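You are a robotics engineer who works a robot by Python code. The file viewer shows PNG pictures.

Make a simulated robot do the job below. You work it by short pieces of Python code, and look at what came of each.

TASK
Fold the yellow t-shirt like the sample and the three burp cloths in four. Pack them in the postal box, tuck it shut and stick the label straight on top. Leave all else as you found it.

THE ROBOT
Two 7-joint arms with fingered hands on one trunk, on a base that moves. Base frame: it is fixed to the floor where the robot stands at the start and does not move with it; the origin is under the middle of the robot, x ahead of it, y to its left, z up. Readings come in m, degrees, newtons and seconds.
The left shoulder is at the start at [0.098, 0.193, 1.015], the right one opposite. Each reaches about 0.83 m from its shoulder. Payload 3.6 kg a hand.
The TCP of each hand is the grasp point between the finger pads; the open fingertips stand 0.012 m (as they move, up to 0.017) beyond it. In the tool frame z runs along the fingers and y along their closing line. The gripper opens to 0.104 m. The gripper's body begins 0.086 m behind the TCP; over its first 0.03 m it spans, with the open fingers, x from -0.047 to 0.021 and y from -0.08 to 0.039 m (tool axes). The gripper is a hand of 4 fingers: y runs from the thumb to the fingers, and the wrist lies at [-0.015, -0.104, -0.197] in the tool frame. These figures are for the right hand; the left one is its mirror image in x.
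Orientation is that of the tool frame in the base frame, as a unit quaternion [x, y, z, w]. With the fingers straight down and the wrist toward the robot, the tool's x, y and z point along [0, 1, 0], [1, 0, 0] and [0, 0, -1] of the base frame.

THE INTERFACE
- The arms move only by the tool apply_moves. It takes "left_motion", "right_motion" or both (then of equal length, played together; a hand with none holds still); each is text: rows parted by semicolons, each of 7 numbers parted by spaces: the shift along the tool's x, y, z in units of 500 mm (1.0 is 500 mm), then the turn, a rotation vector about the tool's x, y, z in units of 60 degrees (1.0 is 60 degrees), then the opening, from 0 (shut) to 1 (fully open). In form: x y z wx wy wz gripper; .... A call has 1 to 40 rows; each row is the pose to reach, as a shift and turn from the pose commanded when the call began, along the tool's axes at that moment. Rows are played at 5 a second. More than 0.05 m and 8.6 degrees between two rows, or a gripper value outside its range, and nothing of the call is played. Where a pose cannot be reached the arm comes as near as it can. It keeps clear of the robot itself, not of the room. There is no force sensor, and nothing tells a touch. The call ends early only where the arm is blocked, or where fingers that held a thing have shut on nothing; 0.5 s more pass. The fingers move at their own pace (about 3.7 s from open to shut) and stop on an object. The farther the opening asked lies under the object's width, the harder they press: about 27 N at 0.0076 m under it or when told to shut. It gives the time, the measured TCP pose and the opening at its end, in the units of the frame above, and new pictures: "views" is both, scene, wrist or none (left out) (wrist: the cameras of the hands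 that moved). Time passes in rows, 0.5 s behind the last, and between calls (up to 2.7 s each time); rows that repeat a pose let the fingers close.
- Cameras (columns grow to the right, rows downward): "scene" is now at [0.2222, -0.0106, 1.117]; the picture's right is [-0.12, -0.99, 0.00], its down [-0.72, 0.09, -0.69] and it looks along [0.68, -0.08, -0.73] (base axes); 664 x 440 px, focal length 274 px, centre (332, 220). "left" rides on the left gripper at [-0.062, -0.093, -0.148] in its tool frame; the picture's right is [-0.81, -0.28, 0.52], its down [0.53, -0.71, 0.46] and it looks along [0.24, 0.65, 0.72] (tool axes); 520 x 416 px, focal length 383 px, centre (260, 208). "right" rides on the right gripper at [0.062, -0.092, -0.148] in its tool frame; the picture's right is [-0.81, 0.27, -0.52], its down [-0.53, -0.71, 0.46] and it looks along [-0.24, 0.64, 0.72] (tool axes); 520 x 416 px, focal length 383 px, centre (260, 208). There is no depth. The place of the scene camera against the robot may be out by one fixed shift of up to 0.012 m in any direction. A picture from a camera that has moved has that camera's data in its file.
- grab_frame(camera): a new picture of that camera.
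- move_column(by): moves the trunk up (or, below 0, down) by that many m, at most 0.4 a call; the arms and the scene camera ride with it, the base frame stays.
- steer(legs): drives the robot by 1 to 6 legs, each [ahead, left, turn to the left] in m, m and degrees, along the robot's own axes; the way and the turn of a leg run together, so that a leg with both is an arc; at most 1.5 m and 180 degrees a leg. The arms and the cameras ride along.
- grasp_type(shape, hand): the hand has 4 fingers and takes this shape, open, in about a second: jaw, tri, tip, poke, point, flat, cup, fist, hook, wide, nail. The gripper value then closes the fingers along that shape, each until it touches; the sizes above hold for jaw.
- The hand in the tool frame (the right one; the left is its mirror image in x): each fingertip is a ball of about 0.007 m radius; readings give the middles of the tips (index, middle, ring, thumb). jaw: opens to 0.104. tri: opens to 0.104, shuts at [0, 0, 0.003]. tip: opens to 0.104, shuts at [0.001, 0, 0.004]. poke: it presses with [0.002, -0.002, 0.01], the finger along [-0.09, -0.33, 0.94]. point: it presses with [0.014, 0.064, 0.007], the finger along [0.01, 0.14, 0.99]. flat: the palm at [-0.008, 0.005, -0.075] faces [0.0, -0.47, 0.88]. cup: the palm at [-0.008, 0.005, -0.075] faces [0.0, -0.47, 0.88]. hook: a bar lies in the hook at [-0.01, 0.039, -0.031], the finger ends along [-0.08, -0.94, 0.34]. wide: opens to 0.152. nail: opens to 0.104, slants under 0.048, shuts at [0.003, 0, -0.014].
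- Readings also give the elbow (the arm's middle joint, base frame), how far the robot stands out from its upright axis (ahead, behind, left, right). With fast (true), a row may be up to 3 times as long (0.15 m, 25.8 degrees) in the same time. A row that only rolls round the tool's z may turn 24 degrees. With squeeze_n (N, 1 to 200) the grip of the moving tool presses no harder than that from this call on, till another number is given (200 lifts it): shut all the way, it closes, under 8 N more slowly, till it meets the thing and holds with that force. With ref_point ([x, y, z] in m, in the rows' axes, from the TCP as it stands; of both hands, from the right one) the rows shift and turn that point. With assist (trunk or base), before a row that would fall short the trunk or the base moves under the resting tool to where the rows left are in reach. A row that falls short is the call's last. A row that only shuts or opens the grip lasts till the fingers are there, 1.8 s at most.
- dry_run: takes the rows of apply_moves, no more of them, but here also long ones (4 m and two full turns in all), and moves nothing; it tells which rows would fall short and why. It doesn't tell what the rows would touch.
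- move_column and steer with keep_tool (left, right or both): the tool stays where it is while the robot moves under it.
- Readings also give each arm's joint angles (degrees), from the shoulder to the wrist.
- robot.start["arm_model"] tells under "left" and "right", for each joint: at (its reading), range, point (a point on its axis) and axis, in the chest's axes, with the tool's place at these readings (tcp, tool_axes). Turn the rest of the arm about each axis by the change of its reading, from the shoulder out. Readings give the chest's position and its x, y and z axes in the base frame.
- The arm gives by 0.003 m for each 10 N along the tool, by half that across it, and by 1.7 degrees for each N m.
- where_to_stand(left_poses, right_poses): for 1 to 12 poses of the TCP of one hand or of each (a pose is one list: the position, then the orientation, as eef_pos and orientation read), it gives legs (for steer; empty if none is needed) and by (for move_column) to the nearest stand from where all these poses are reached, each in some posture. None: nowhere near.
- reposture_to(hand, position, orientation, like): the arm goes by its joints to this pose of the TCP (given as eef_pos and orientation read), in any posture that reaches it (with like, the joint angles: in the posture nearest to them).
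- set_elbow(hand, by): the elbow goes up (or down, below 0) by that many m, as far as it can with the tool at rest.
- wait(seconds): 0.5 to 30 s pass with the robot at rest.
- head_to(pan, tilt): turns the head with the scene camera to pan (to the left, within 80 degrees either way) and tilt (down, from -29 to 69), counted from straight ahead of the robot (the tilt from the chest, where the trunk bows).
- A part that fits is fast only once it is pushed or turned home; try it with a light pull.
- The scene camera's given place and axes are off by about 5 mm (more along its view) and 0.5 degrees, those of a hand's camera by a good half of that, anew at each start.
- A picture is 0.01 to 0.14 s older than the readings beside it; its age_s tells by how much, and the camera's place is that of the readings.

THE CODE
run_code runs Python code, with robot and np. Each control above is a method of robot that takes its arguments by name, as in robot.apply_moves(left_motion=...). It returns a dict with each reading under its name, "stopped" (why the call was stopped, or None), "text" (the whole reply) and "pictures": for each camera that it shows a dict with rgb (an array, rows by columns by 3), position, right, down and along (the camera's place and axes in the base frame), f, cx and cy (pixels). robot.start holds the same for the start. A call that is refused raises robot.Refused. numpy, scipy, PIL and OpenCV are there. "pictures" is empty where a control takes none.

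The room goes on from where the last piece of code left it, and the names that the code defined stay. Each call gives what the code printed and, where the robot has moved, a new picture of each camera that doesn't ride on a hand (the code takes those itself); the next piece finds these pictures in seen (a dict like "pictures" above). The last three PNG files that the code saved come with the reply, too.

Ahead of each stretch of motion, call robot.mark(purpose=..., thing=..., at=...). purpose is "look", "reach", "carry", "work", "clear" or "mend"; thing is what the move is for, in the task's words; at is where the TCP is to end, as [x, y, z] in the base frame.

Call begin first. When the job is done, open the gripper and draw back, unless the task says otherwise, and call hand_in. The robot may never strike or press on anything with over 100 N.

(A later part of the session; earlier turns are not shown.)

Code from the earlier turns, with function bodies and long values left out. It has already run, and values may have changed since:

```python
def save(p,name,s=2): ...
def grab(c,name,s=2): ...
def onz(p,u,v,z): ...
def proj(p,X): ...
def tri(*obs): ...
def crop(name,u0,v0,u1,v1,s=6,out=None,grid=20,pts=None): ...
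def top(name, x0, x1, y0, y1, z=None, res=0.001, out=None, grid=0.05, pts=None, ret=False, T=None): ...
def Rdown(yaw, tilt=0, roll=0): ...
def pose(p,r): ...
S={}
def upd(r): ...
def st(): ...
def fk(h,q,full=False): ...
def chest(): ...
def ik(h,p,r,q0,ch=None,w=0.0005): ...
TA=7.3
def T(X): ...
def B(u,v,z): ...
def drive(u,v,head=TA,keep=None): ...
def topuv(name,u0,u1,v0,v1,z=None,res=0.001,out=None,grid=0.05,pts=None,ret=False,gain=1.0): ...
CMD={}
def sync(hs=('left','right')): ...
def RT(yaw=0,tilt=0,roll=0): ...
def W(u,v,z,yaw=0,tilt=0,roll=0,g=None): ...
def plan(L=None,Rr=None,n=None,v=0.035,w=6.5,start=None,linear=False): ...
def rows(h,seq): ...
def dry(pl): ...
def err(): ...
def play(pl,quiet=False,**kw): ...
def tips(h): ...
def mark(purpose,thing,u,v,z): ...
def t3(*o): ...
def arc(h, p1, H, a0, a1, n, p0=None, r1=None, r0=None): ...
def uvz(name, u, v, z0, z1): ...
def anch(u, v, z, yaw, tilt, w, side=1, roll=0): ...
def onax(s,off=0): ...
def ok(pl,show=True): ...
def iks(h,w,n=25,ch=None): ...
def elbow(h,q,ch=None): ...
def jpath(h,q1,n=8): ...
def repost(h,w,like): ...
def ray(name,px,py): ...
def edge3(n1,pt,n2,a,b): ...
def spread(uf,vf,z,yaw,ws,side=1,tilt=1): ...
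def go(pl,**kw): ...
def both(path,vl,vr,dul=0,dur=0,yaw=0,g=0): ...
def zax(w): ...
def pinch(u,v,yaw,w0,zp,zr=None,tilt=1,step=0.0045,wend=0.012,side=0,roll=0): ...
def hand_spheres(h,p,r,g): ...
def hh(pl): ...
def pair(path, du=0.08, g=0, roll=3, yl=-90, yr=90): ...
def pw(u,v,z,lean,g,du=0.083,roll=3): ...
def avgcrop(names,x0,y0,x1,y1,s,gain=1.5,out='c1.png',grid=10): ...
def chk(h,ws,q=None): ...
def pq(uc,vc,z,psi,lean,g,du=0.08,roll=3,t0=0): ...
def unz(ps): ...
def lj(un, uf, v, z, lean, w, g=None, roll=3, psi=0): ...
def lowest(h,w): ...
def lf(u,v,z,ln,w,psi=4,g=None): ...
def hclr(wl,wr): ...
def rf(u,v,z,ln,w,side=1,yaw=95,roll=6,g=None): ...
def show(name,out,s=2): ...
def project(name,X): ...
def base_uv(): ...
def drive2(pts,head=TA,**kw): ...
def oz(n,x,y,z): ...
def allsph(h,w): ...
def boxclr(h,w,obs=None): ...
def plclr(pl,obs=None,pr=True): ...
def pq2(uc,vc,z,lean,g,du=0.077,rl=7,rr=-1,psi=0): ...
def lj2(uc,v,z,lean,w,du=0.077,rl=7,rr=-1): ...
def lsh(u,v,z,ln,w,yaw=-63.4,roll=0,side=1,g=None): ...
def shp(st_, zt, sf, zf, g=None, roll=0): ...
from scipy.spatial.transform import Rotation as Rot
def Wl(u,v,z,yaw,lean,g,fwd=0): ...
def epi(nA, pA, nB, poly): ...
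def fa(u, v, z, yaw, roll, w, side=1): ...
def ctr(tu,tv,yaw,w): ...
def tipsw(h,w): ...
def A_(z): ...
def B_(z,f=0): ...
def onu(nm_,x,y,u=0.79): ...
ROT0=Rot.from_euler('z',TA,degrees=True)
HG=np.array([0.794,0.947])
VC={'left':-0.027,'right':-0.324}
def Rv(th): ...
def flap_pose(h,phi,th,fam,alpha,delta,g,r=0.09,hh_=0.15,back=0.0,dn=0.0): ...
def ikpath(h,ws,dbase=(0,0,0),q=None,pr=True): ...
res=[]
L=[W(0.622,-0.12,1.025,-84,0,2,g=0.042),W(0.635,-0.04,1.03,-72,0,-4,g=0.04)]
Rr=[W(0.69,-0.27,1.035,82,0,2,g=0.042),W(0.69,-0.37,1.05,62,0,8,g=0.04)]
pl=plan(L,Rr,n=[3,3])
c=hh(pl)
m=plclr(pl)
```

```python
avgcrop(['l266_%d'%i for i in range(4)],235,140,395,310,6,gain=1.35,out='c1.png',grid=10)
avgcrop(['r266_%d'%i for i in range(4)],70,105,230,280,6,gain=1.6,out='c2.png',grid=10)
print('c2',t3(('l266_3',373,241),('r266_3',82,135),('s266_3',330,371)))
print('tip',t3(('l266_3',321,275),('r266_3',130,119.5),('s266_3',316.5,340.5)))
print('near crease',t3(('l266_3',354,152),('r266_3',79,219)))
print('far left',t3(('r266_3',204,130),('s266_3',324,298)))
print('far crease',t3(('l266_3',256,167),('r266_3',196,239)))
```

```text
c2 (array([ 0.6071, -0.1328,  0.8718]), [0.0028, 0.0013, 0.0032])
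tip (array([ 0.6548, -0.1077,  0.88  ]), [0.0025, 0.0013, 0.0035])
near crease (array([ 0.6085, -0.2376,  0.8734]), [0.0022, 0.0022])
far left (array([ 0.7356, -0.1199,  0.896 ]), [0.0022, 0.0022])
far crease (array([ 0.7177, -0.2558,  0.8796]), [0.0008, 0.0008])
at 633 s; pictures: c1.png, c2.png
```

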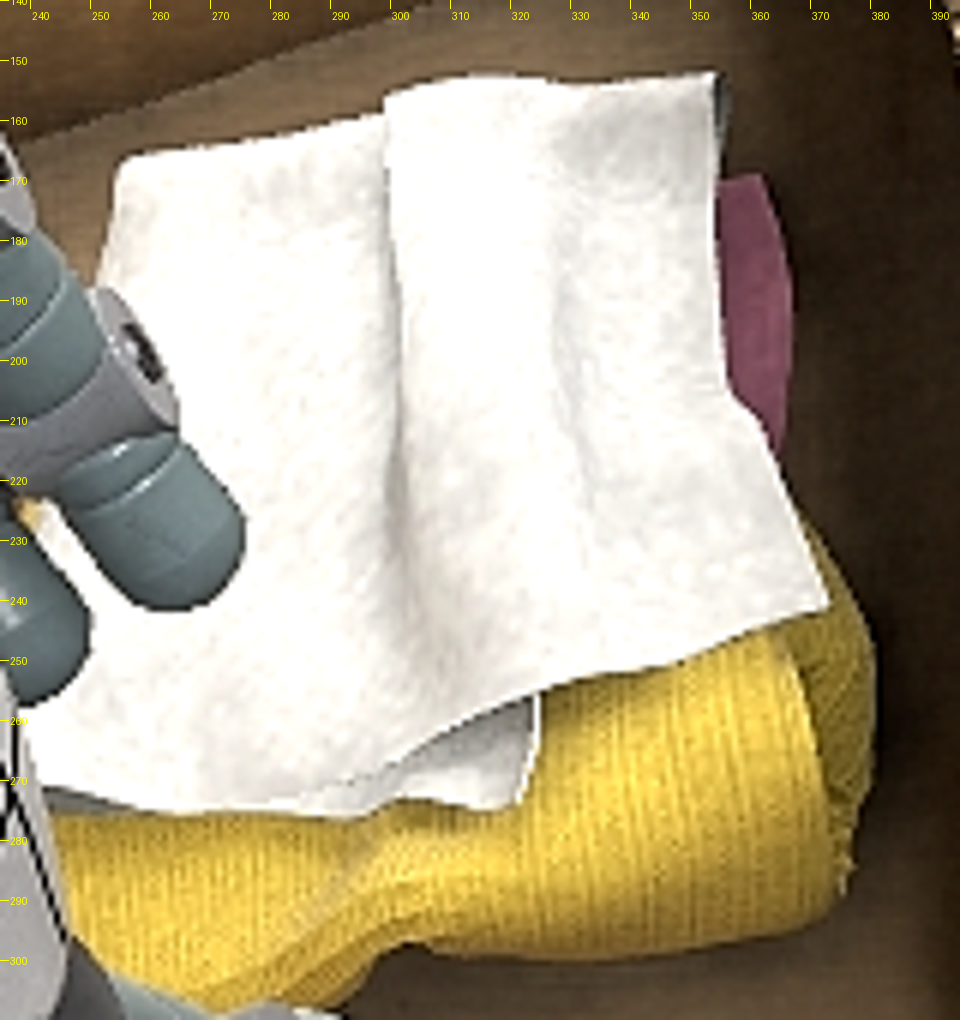

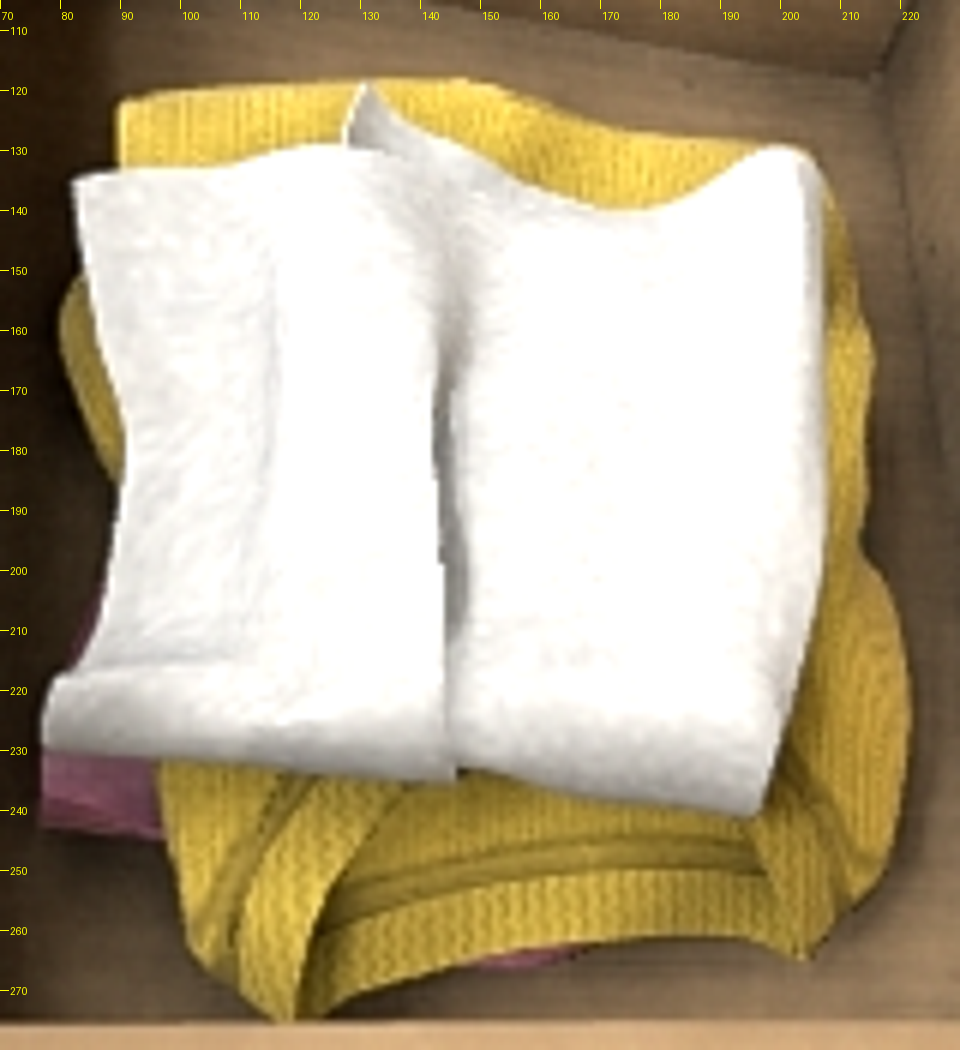

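```python
avgcrop(['s266_%d'%i for i in range(4)],190,90,520,280,4,gain=1.4,out='c1.png',grid=10)
for p in [(263.5,156.5),(452,156.5),(260,112),(462,112),(263,161),(453,162),(360,101.5),(360,259.5)]:
    print(p,[np.round(onu('s266_3',*p,u=u_),4).tolist() for u_ in (0.795,0.805,0.815)])
print('hinge L',t3(('r266_3',247,48),('l266_3',138,383)))
print('hinge R',t3(('l266_3',183,104),('s266_3',431,259.5)))
print('front L',t3(('l266_3',452,349),('s266_3',244,375.5)),'front R',t3(('l266_3',363,24),('s266_3',478.5,375),('r266_3',1,283)))
print('R flap corner',t3(('r266_3',437,396),('s262',525,56)))
```

```text
(263.5, 156.5) [[0.795, -0.0283, 1.1669], [0.805, -0.0256, 1.1627], [0.815, -0.023, 1.1584]]
(452, 156.5) [[0.795, -0.3216, 1.1671], [0.805, -0.3262, 1.1628], [0.815, -0.3308, 1.1586]]
(260, 112) [[0.795, -0.0331, 1.2335], [0.805, -0.0306, 1.2309], [0.815, -0.0281, 1.2283]]
(462, 112) [[0.795, -0.3186, 1.2336], [0.805, -0.3231, 1.231], [0.815, -0.3276, 1.2284]]
(263, 161) [[0.795, -0.0264, 1.1594], [0.805, -0.0237, 1.155], [0.815, -0.021, 1.1506]]
(453, 162) [[0.795, -0.3255, 1.1579], [0.805, -0.3302, 1.1534], [0.815, -0.3349, 1.149]]
(360, 101.5) [[0.795, -0.1737, 1.2475], [0.805, -0.1746, 1.2453], [0.815, -0.1756, 1.243]]
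(360, 259.5) [[0.795, -0.1918, 0.9456], [0.805, -0.1932, 0.9359], [0.815, -0.1946, 0.9262]]
hinge L (array([ 0.7837, -0.0188,  0.9459]), [0.0007, 0.0007])
hinge R (array([ 0.7883, -0.3337,  0.9471]), [0.0037, 0.0037])
front L (array([ 0.5631, -0.0177,  0.9574]), [0.0015, 0.0015]) front R (array([ 0.5677, -0.3306,  0.9491]), [0.0045, 0.0032, 0.0036])
R flap corner (array([ 0.7815, -0.4304,  1.0458]), [0.0007, 0.0007])
at 633 s; pictures: c1.png
```

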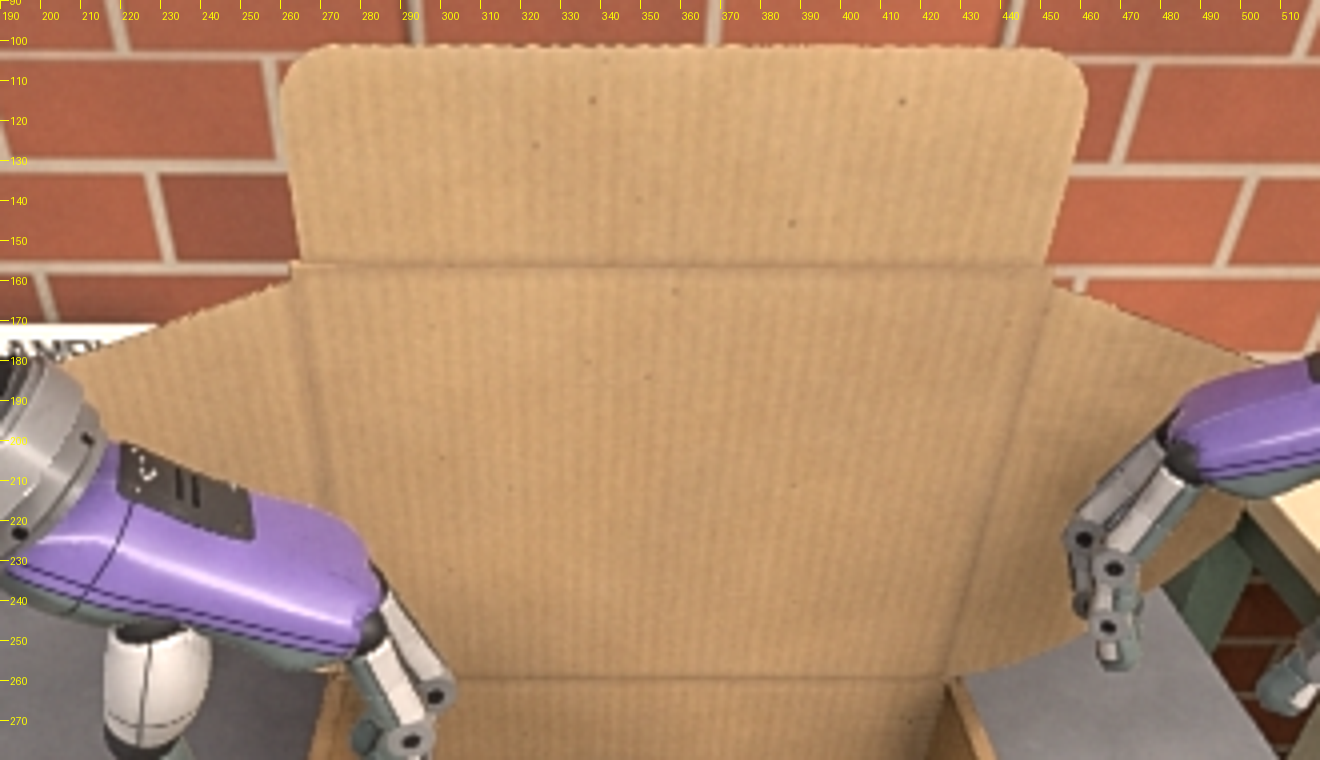

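```python
mark('reach','postal box',0.535,-0.08,1.03)
r=drive2([(0.115,-0.177)])
grab('scene','s267',0)
for p in [(260,112)]: pass
print(T(np.array(S['left_eef_pos'])),T(np.array(S['right_eef_pos'])))
crop('s267',160,90,540,380,3,out='c1.png',grid=20)
HG=np.array([0.787,0.947]); VC={'left':-0.029,'right':-0.322}
def fp(h,ph,th,g,back=0,dn=0,al=None,de=None):
    return flap_pose(h,ph,th,1,(28+0.4*max(th,0)) if al is None else al,(8-38*min(ph,95)/95) if de is None else de,g,r=0.092,hh_=0.145,back=back,dn=dn)
for h in ('left','right'):
    ikpath(h,[fp(h,0,-1,0.036,0.05),fp(h,0,-1,0)]+[fp(h,ph,th,0) for ph,th in ((30,0),(60,0),(95,0),(95,20),(93,38))])
print(hclr(fp('left',95,0,0),fp('right',95,0,0)),hclr(fp('left',95,38,0),fp('right',95,38,0)))
```

```text
[[-0.09860001720064442, -0.0407705512615117, -0.2999999999999998]] None [ 0.1146 -0.1776  7.3   ]
[ 0.5382 -0.0825  1.0298] [ 0.5913 -0.4129  1.0502]
[[ 83  46 -28  62  99 -61  23   0]
 [ 79  44 -30  67  96 -56  28   0]
 [ 57  48 -15 102  59 -51  70   0]
 [ 50  36 -12 123  23 -70  98   0]
 [ 55  19 -28 127 -15 -95 111   0]
 [ 39  26 -35 132 -35 -80 125   0]
 [ 29  31 -43 125 -60 -70 147   0]]
[[101  56 -69  62 131 -46  15   0]
 [ 99  54 -72  67 128 -39  19   0]
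 [ 80  66 -54 102  63 -30  88   0]
 [ 69  60 -44 123  23 -59 127   0]
 [ 73  37 -51 126  -1 -98 137   0]
 [ 62  42 -63 132 -27 -94 148   0]
 [ 55  43 -73 125 -52 -91 161   0]]
(0.137, [0.487, -0.055, 1.171, 0.052], [0.487, -0.296, 1.171, 0.052]) (0.115, [0.405, -0.066, 0.99, 0.052], [0.405, -0.285, 0.99, 0.052])
at 635 s; pictures: scene, c1.png
```

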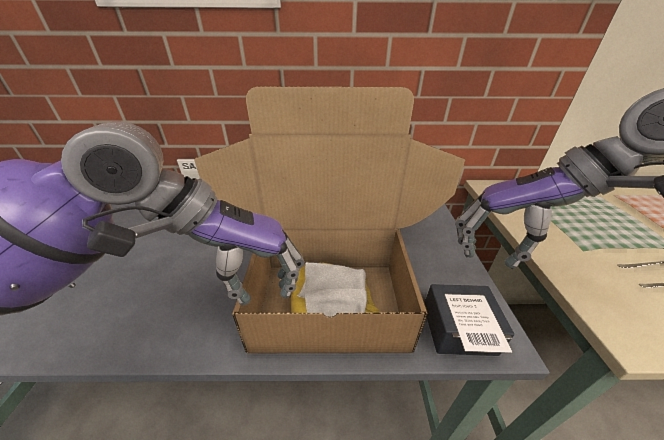

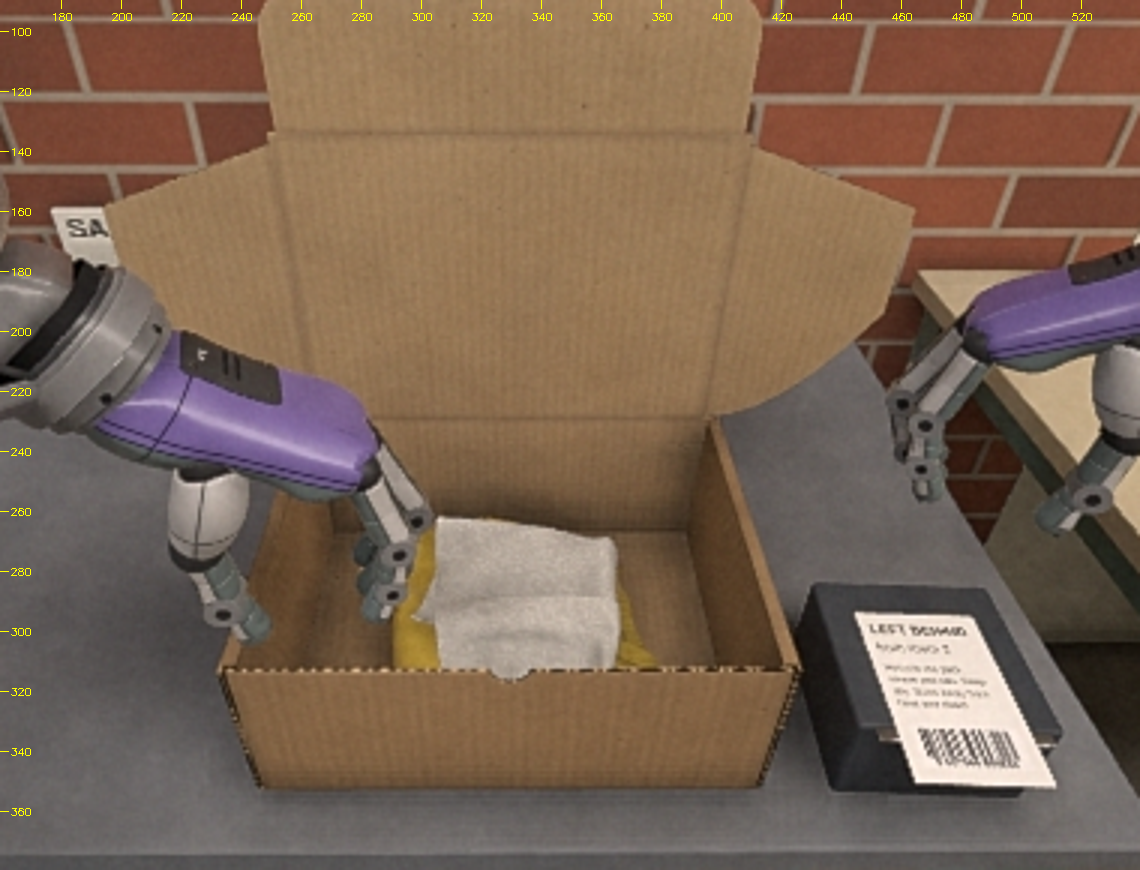

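```python
L=[W(0.62,0.03,1.075,-45,0,-25,g=0.04),W(0.725,0.118,1.112,-12,0,-50,g=0.038),fp('left',0,-1,0.036,0.055)]
Rr=[W(0.66,-0.45,1.085,40,0,30,g=0.04),W(0.735,-0.478,1.112,12,0,50,g=0.038),fp('right',0,-1,0.036,0.055)]
pl=plan(L,Rr,n=[5,6,4]); c=hh(pl); m=plclr(pl); print(min(c),[T(x[0]).round(3) for x in (L[-1],Rr[-1])])
if min(c)>0.008 and m>0.008:
    mark('reach','postal box',*T(L[-1][0]))
    go(pl)
    grab('left','l268',2); grab('scene','s268',2); grab('right','r268',2)
```

```text
{('left', 'flaps'): (0.016, 13), ('right', 'flaps'): (0.013, 13)}
0.25548073734713883 [array([0.783, 0.111, 1.118]), array([ 0.783, -0.462,  1.118])]
["left joints allow a turn about the tool's z of: [40.0, -70.0]", "right joints allow a turn about the tool's z of: [70.0, -40.0]"]
rows 15 clock 638.5
left at [0.7827 0.1107 1.1185] off mm [-0.5 -0.3  0.6] deg 0.24 w 0.0364 jaw q [83.8, 47.5, -29.9, 61.4, 101.2, -60.8, 23.0]
right at [ 0.7824 -0.4625  1.1184] off mm [-0.8 -0.4  0.5] deg 0.28 w 0.036 jaw q [100.2, 56.2, -67.0, 61.5, 129.2, -47.5, 15.2]
at 638 s; pictures: scene, l268.png, s268.png, r268.png
```

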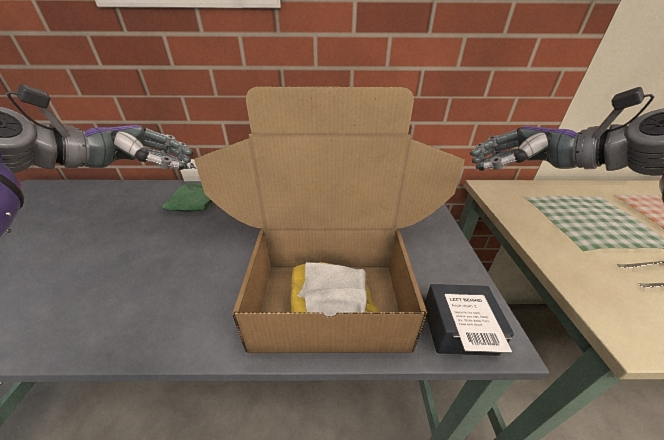

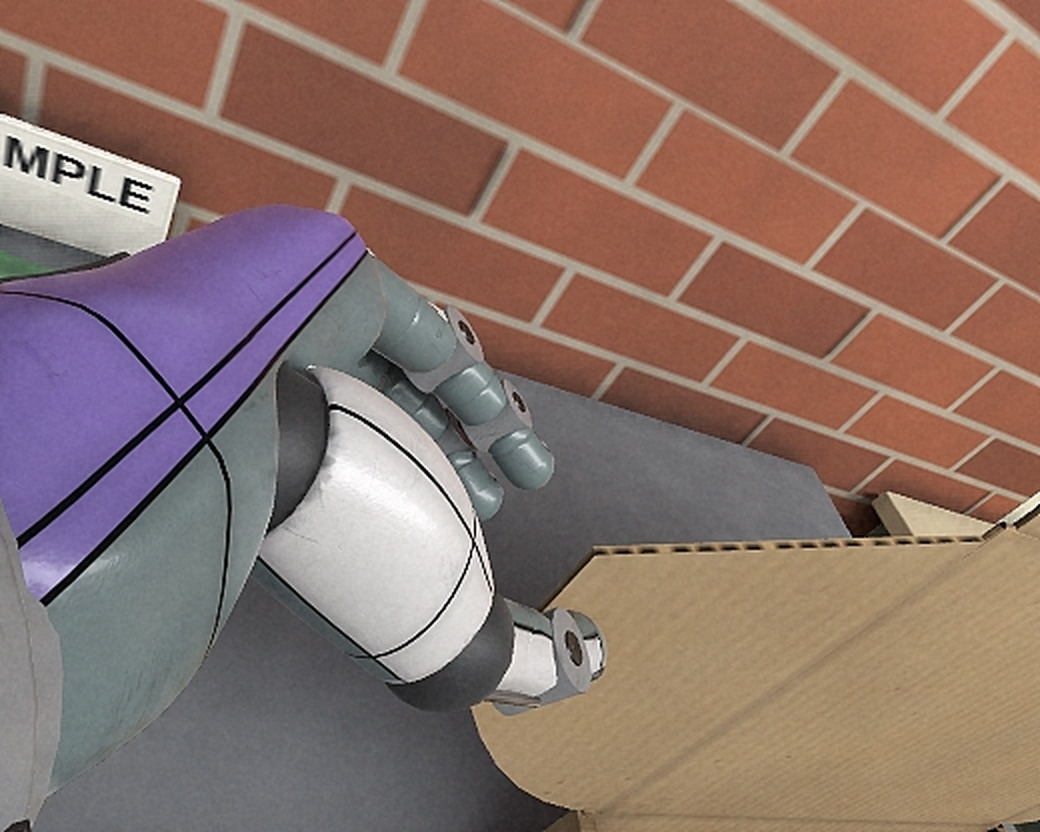

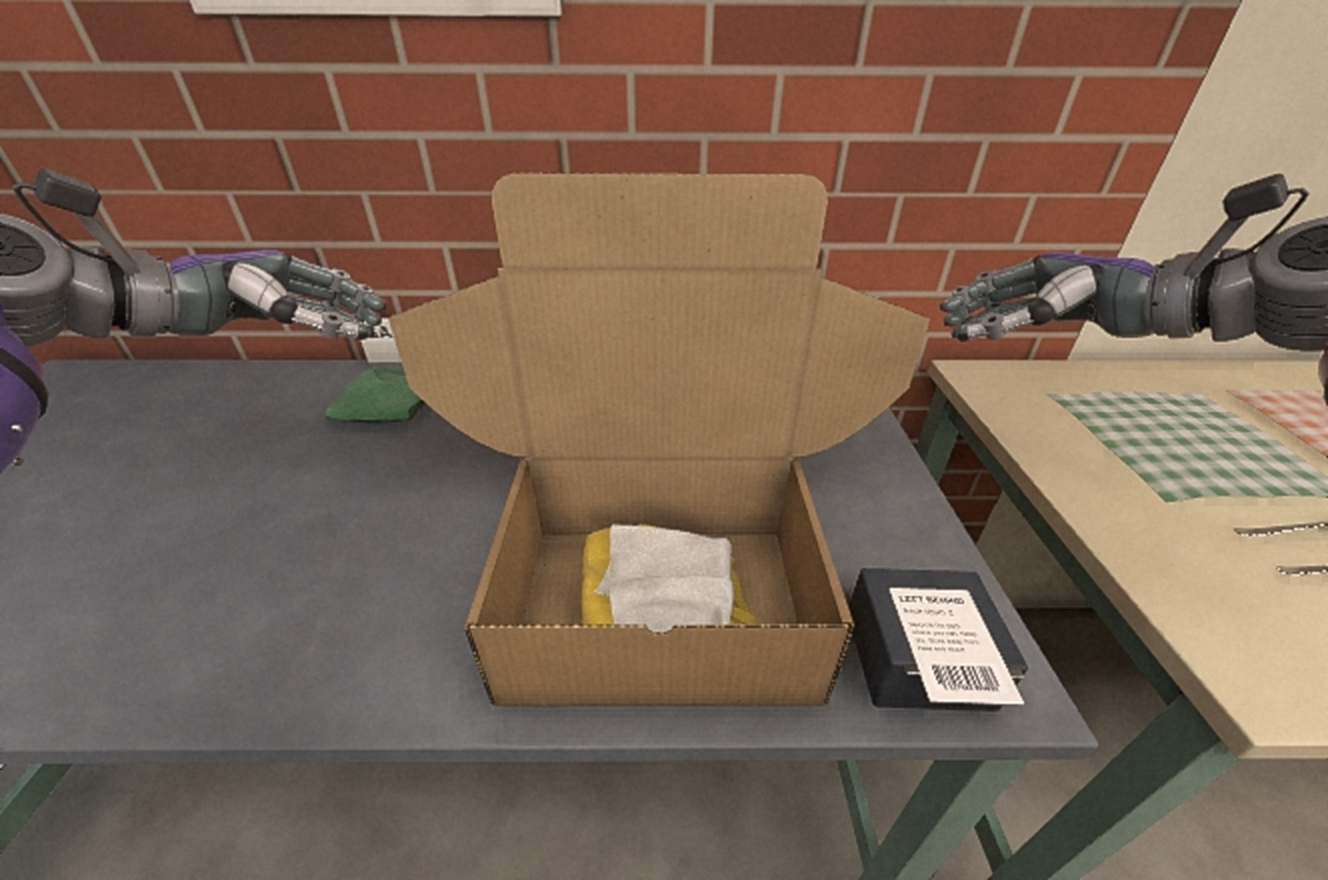

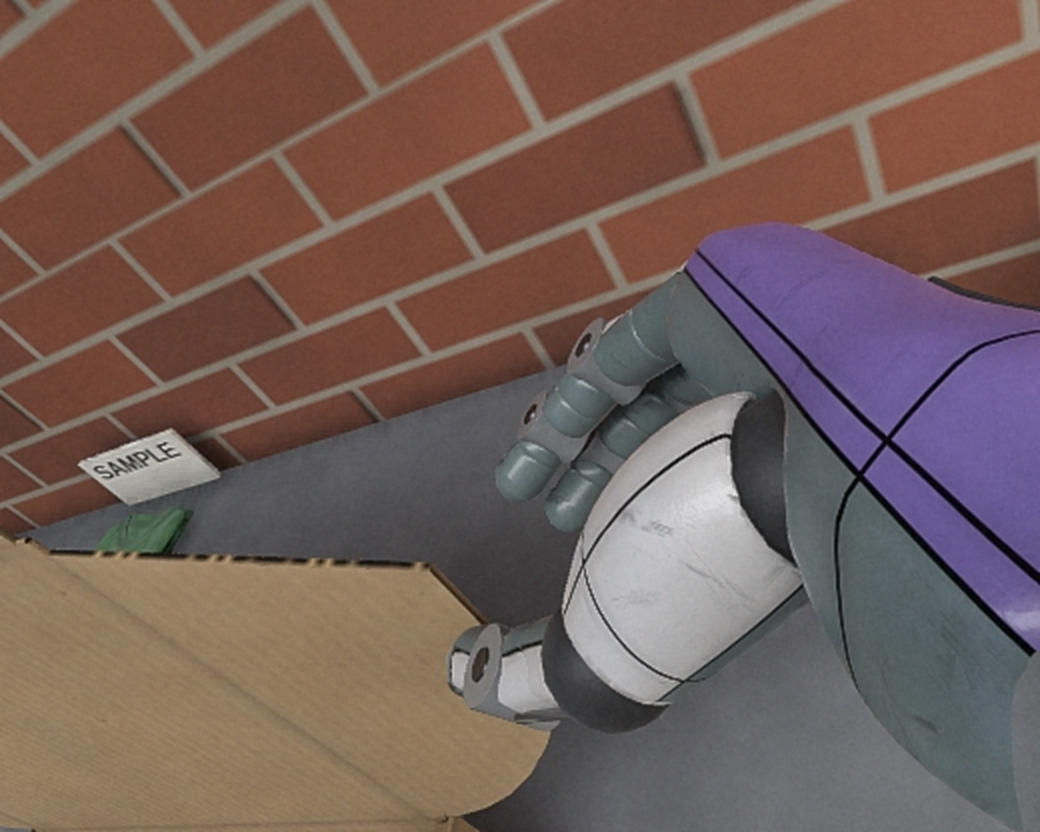

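```python
print('L top corner',t3(('l268',297.5,275.5),('s268',194.5,158.5)))
print('R top corner',t3(('r268',214,283),('s268',464,159.5)))
print('L crease top',t3(('l268',492,269),('s268',250,139)))
print('R crease top',t3(('r268',24,276),('s268',411,139)))
print('L hinge',t3(('l268',291,405),('s268',263.5,229)))
print('R hinge',t3(('r268',223,409),('s268',396.5,229)))
for p in [(233.5,312.5),(426.5,313),(263,229),(397,229)]: print(p,np.round(oz('s268',*p,0.945),4))
for p in [(246.5,352),(414.5,352)]: print(p,np.round(oz('s268',*p,0.823),4))
print(tips('left'));print(tips('right'))
crop('l268',270,230,520,416,4,out='c1.png',grid=20); crop('r268',0,240,290,416,4,out='c2.png',grid=20)
```

```text
L top corner (array([0.791 , 0.0871, 1.1208]), [0.0025, 0.0025])
R top corner (array([ 0.7881, -0.4339,  1.1195]), [0.0022, 0.0022])
L crease top (array([ 0.7922, -0.027 ,  1.1593]), [0.0015, 0.0015])
R crease top (array([ 0.788 , -0.3244,  1.1592]), [0.0027, 0.0027])
L hinge (array([ 0.794 , -0.019 ,  0.9461]), [0.0027, 0.0027])
R hinge (array([ 0.791 , -0.3289,  0.9475]), [0.0029, 0.0029])
(233.5, 312.5) [ 0.5732 -0.0142  0.945 ]
(426.5, 313) [ 0.5713 -0.335   0.945 ]
(263, 229) [ 0.7991 -0.0181  0.945 ]
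(397, 229) [ 0.7981 -0.3302  0.945 ]
(246.5, 352) [ 0.5716 -0.0139  0.823 ]
(414.5, 352) [ 0.5706 -0.3365  0.823 ]
[[0.8083 0.1084 1.1213]
 [0.8068 0.1163 1.1068]
 [0.807  0.1265 1.0923]
 [0.7578 0.1039 1.1183]]
[[ 0.8079 -0.4595  1.1211]
 [ 0.8057 -0.4672  1.1067]
 [ 0.8045 -0.4789  1.0926]
 [ 0.7569 -0.4563  1.1171]]
at 638 s; pictures: c1.png, c2.png
```

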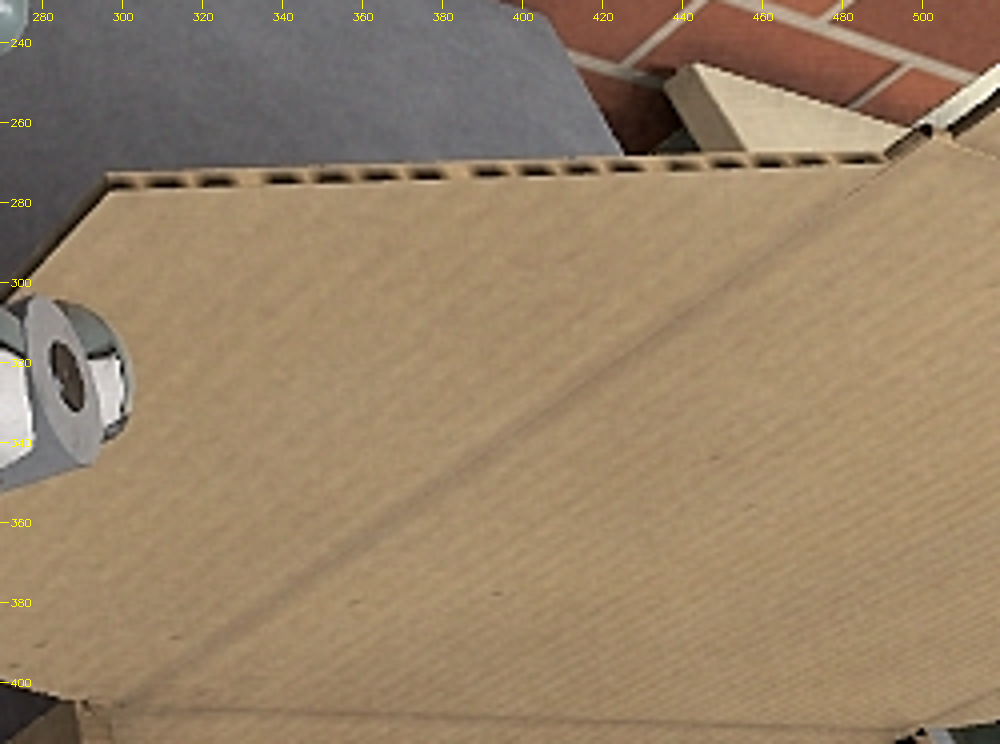

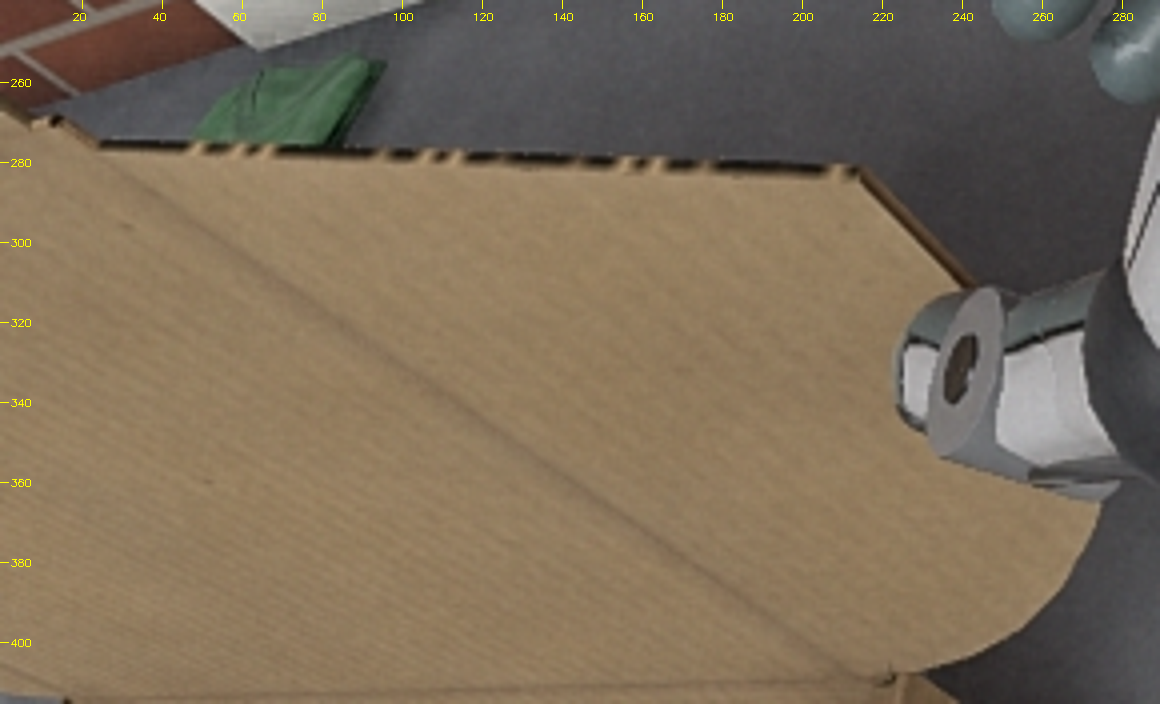

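```python
HG=np.array([0.792,0.947]); VC={'left':-0.026,'right':-0.3235}
def fp(h,ph,th,g,back=0,dn=0,al=None,de=None):
    return flap_pose(h,ph,th,1,(28+0.5*max(th,0)) if al is None else al,(6-36*min(ph,95)/95) if de is None else de,g,r=0.094,hh_=0.145,back=back,dn=dn)
def both2(seq): return [fp('left',*s) for s in seq],[fp('right',*s) for s in seq]
seq=[(0,0,0.028,0.025),(0,0,0.018,0.0),(0,0,0.0),(0,0,0.0)]+[(ph,0,0) for ph in (6,14,24,34,44,50)]
L,Rr=both2(seq)
pl=plan(L,Rr,n=[2,2,4,3]+[1]*6)
mark('work','postal box',*T(L[-1][0]))
go(pl,squeeze_n=6)
grab('left','l269',2); grab('scene','s269',2); grab('right','r269',2)
```

```text
["left joints allow a turn about the tool's z of: [360.0, -110.0]", "right joints allow a turn about the tool's z of: [150.0, -360.0]"]
rows 17 clock 644.5
left at [0.7177 0.0352 1.0926] off mm [-2.3  0.8  0.6] deg 0.19 w 0.0045 jaw q [59.9, 58.5, -29.8, 116.2, 36.1, -49.5, 107.5]
right at [ 0.7174 -0.3848  1.0936] off mm [-2.6 -0.9  1.6] deg 0.24 w 0.0032 jaw q [98.8, 70.1, -79.6, 116.4, 28.3, -38.3, 134.5]
at 645 s; pictures: scene, l269.png, s269.png, r269.png
```

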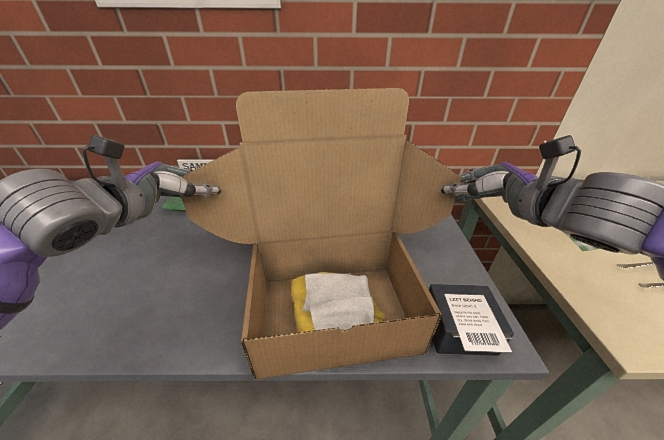

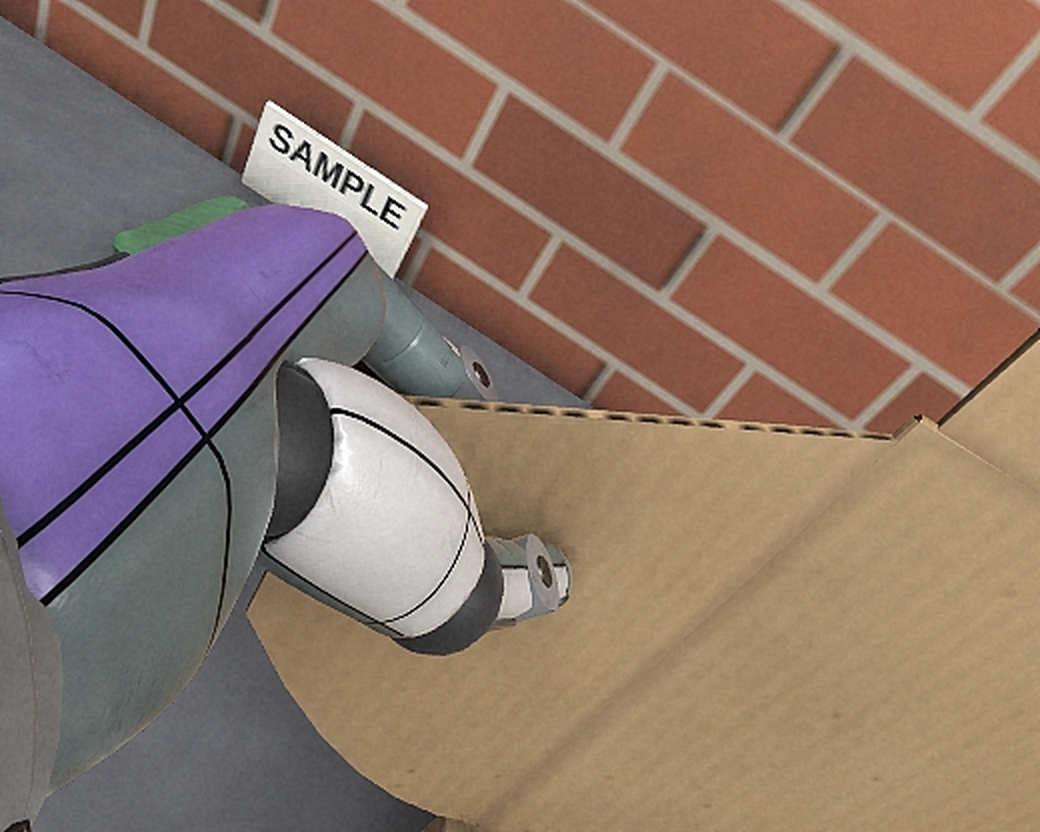

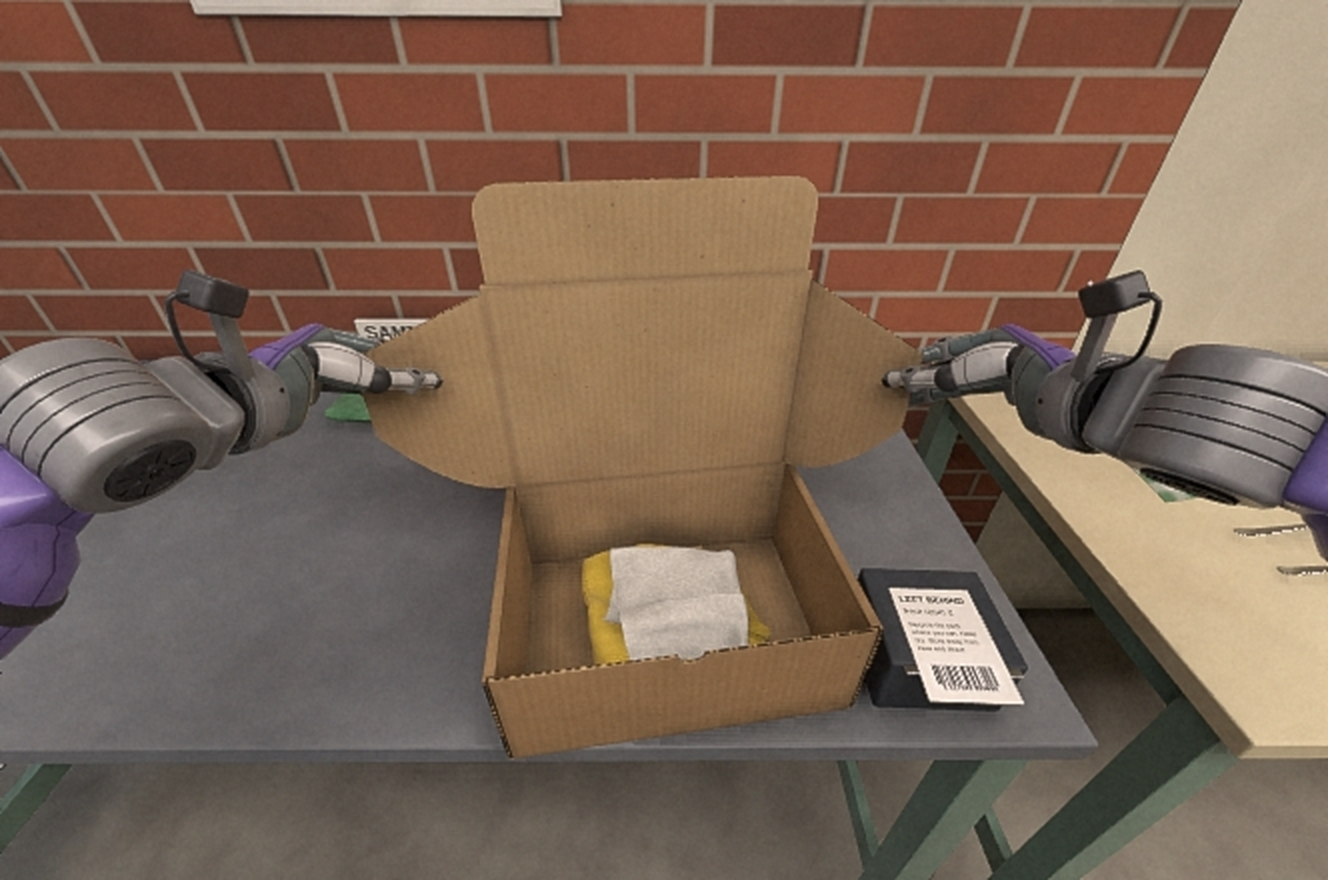

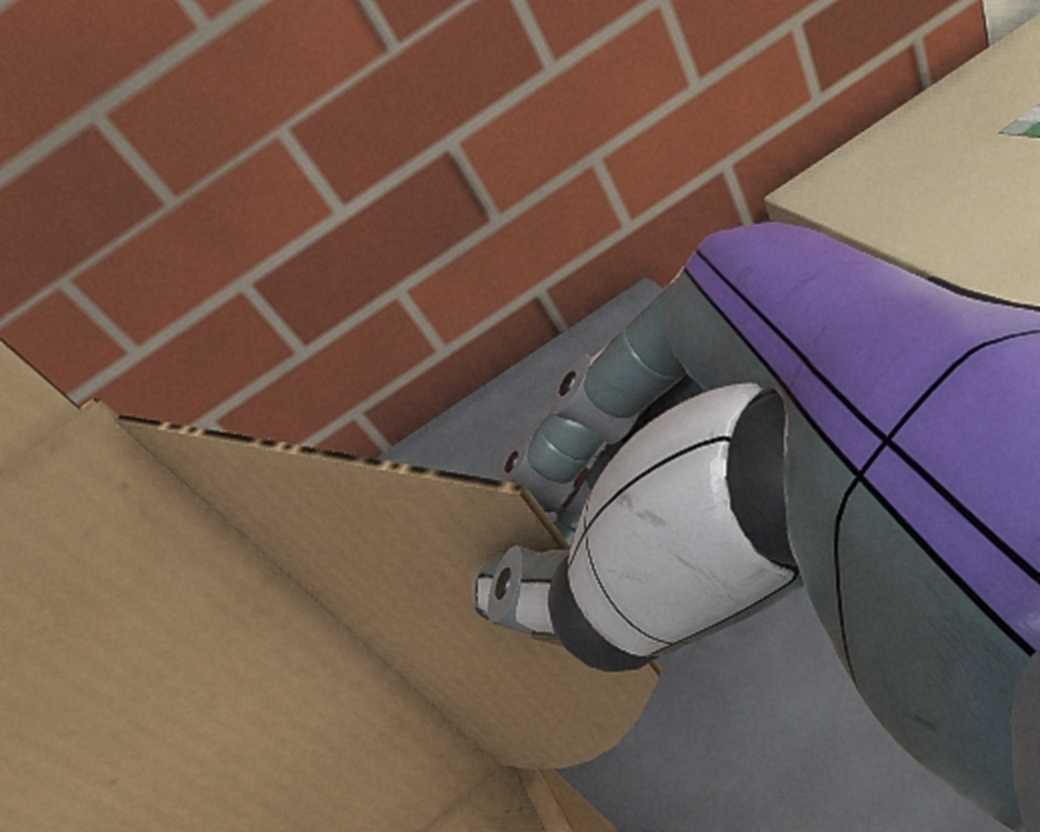

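```python
for nm_,p in (('FL',(242.5,340)),('FR',(439,313.5)),('BL',(254,244)),('BR',(395,232))): print(nm_,np.round(oz('s269',*p,0.945),4))
for p in [(254,378),(427,352.5)]: print(p,np.round(oz('s269',*p,0.823),4))
crop('s269',170,120,320,260,7,out='c1.png',grid=10); crop('s269',370,120,500,260,7,out='c2.png',grid=10)
print('L crease top',t3(('l269',446,219),('s269',239.5,147.5)))
print('R crease top',t3(('r269',60,209),('s269',406,141)))
print('R corner',t3(('r269',259,245),('s269',460,173)))
print('L low corner',t3(('l269',124,306),('s269',189,216)))
print('L hinge',t3(('l269',220,408),('s269',254,244)))
print('R hinge',t3(('r269',262,384),('s269',395,232)))
print(tips('left'));print(tips('right'))
print([ (np.round(oz('s269',*p,0.906),4).tolist()) for p in [(445,293.5),(484.5,294.5),(512,352),(465,351)]])
print([ (np.round(oz('s268',*p,0.906),4).tolist()) for p in [(445,293.5),(484.5,294.5),(512,352),(465,351)]])
```

```text
FL [ 0.5246 -0.0416  0.945 ]
FR [ 0.5703 -0.3556  0.945 ]
BL [ 0.7464 -0.0089  0.945 ]
BR [ 0.7873 -0.3235  0.945 ]
(254, 378) [ 0.5241 -0.0388  0.823 ]
(427, 352.5) [ 0.5695 -0.3604  0.823 ]
L crease top (array([ 0.7503, -0.0189,  1.1589]), [0.0022, 0.0022])
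R crease top (array([ 0.7841, -0.3141,  1.1575]), [0.0025, 0.0025])
R corner (array([ 0.7073, -0.3948,  1.1272]), [0.0063, 0.0063])
L low corner (array([0.6969, 0.0818, 1.0518]), [0.0035, 0.0035])
L hinge (array([ 0.7416, -0.0075,  0.9449]), [0.0039, 0.0039])
R hinge (array([ 0.7729, -0.3219,  0.9522]), [0.0039, 0.0039])
[[0.7276 0.0358 1.0959]
 [0.7242 0.0431 1.0803]
 [0.7186 0.0506 1.0671]
 [0.713  0.0298 1.0908]]
[[ 0.7264 -0.3857  1.0978]
 [ 0.7207 -0.3906  1.0818]
 [ 0.7159 -0.3976  1.0691]
 [ 0.7132 -0.3793  1.0917]]
[[0.6429, -0.3995, 0.906], [0.6403, -0.4758, 0.906], [0.5255, -0.4682, 0.906], [0.5274, -0.393, 0.906]]
[[0.6428, -0.3993, 0.906], [0.6401, -0.4755, 0.906], [0.5255, -0.4679, 0.906], [0.5274, -0.3929, 0.906]]
at 645 s; pictures: c1.png, c2.png
```

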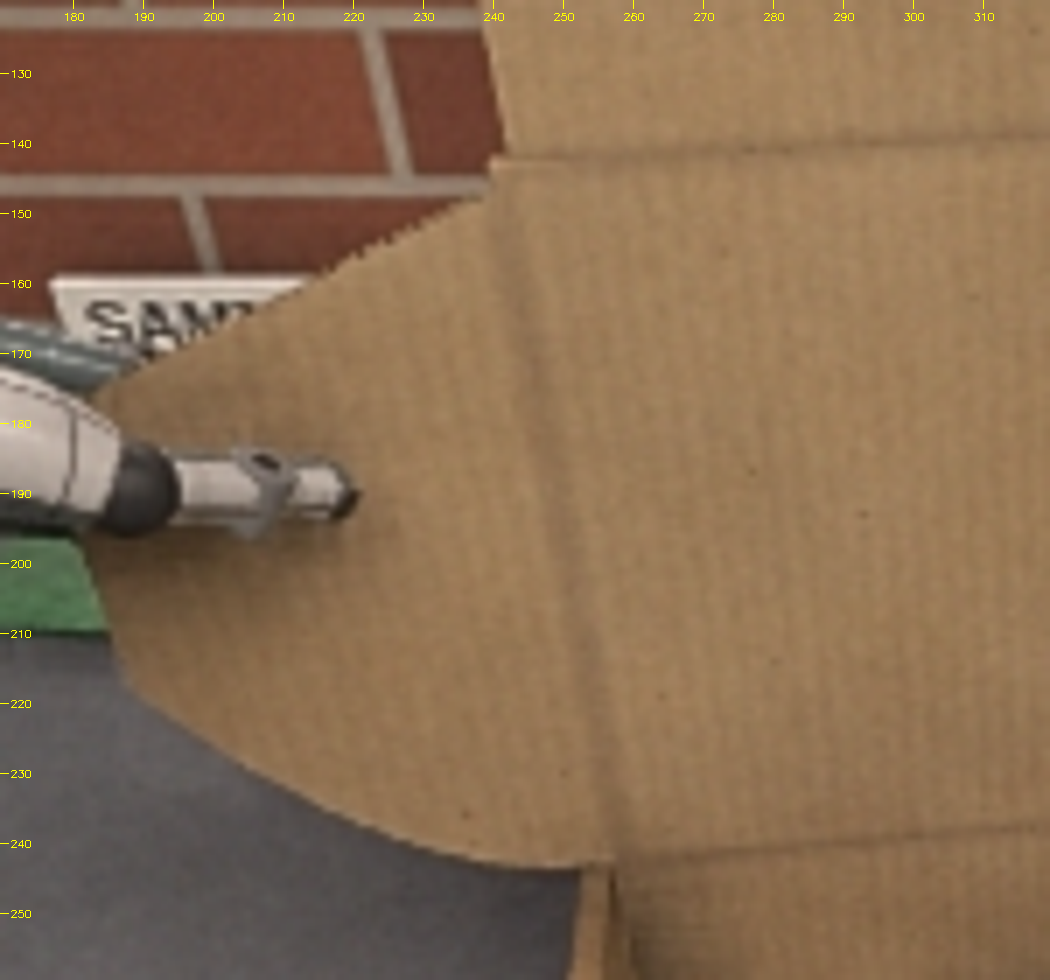

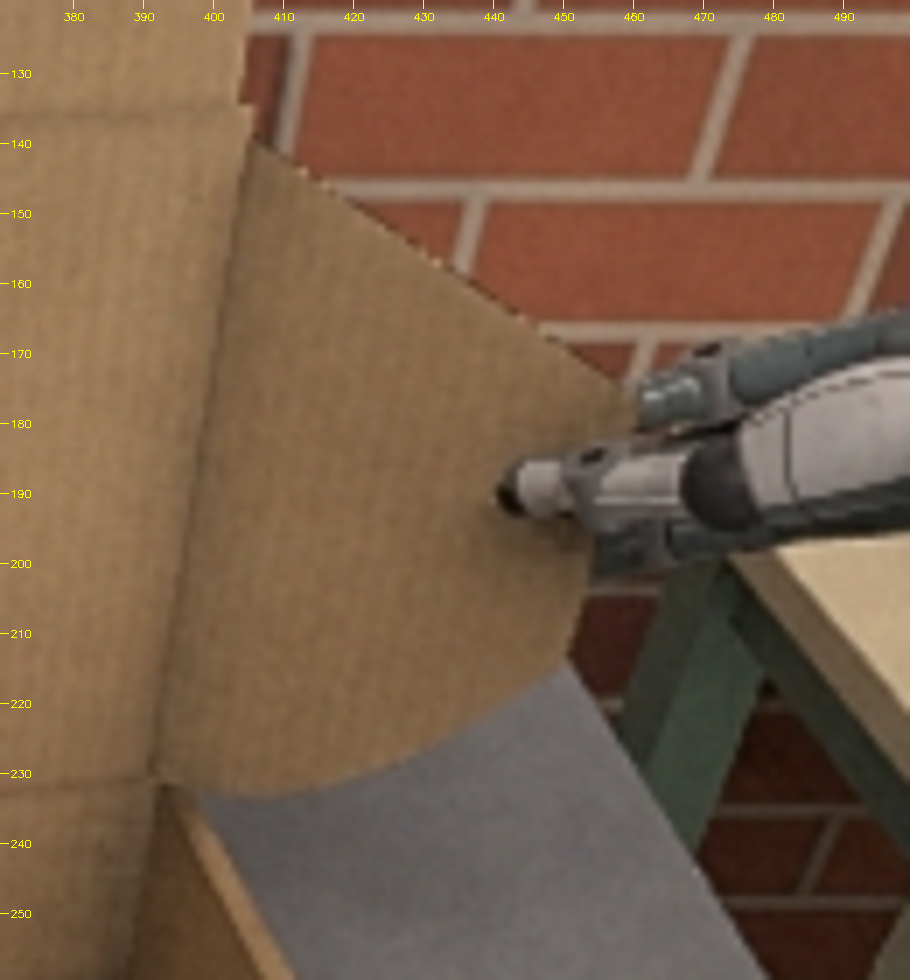

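```python
def Rz(a): return Rot.from_euler('z',a,degrees=True)
def about(w,c,a,extra=0):
    # turn pose w about the upright axis through c (table u,v) by a; the hand itself by a+extra
    p=T(w[0]); c3=np.array([c[0],c[1],0]); p2=Rz(a).apply(p-c3)+c3
    return (B(*p2),Rz(a+extra)*w[1],w[2])
def shift(w,du=0,dv=0,dz=0,g=None): return (B(*(T(w[0])+[du,dv,dz])),w[1],w[2] if g is None else g/0.104)
wL0=tuple(CMD['left']); wR0=tuple(CMD['right']); cR=(0.7865,-0.3155); cB=(0.7675,-0.167)
def boxmove(w,f,extra=0): return shift(about(w,cB,-5*f,extra),0.036*f,0.0*f)
L=[];Rr=[]
for f,dphi in ((0.12,5),(0.35,15),(0.6,27),(0.85,39),(1.0,48)):
    L.append(boxmove(wL0,f,-3*f)); Rr.append(boxmove(about(wR0,cR,-dphi,24*dphi/48),f))
ikpath('left',L); ikpath('right',Rr)
pl=plan(L,Rr,n=[2,2,2,2,2]); print(ok(pl),min(hh(pl)),T(L[-1][0]),T(Rr[-1][0]))
```

```text
[[ 62  58 -31 114  38 -48 105   0]
 [ 64  57 -32 110  42 -46 100   0]
 [ 67  55 -34 105  47 -44  95   0]
 [ 69  54 -36 100  52 -42  88   0]
 [ 71  53 -36  97  55 -41  84   0]]
[[ 98  68 -79 119  24 -45 139   0]
 [ 97  65 -78 123  19 -57 146   0]
 [ 97  58 -78 125  15 -73 152   0]
 [ 97  49 -79 124  12 -87 156   0]
 [ 98  42 -79 121  11 -96 158   0]]
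True 0.30533235072922843 [0.7737 0.0378 1.092 ] [ 0.7148 -0.3047  1.092 ]
at 645 s; pictures: scene
```

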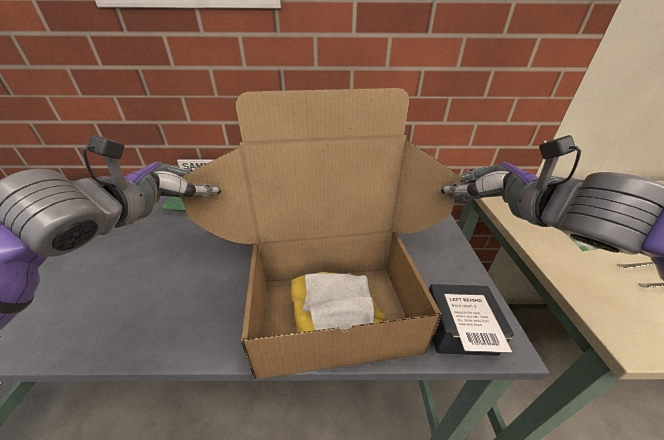

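```python
pl=plan([wL0]+L[:3],[wR0]+Rr[:3],n=[2,2,2,2])
mark('work','postal box',*T(Rr[2][0]))
go(pl,squeeze_n=20)
grab('left','l270',2); grab('scene','s270',2); grab('right','r270',2)
def boxnow(nm_,pts):
    for k,p in zip(('FL','FR','BL','BR'),pts): print(k,np.round(oz(nm_,*p,0.945),4))
```

```text
["left joints allow a turn about the tool's z of: [30.0, -150.0]", "right joints allow a turn about the tool's z of: [80.0, -90.0]"]
rows 8 clock 647.1
left at [0.7497 0.0376 1.093 ] off mm [-2.5  1.   1. ] deg 0.34 w 0.004 jaw q [67.1, 56.5, -35.0, 105.6, 46.5, -43.0, 95.7]
right at [ 0.706  -0.3436  1.096 ] off mm [-2.5 -1.3  4. ] deg 0.8 w 0.0022 jaw q [98.2, 58.2, -79.3, 125.8, 14.7, -73.0, 153.0]
at 647 s; pictures: scene, l270.png, s270.png, r270.png
```

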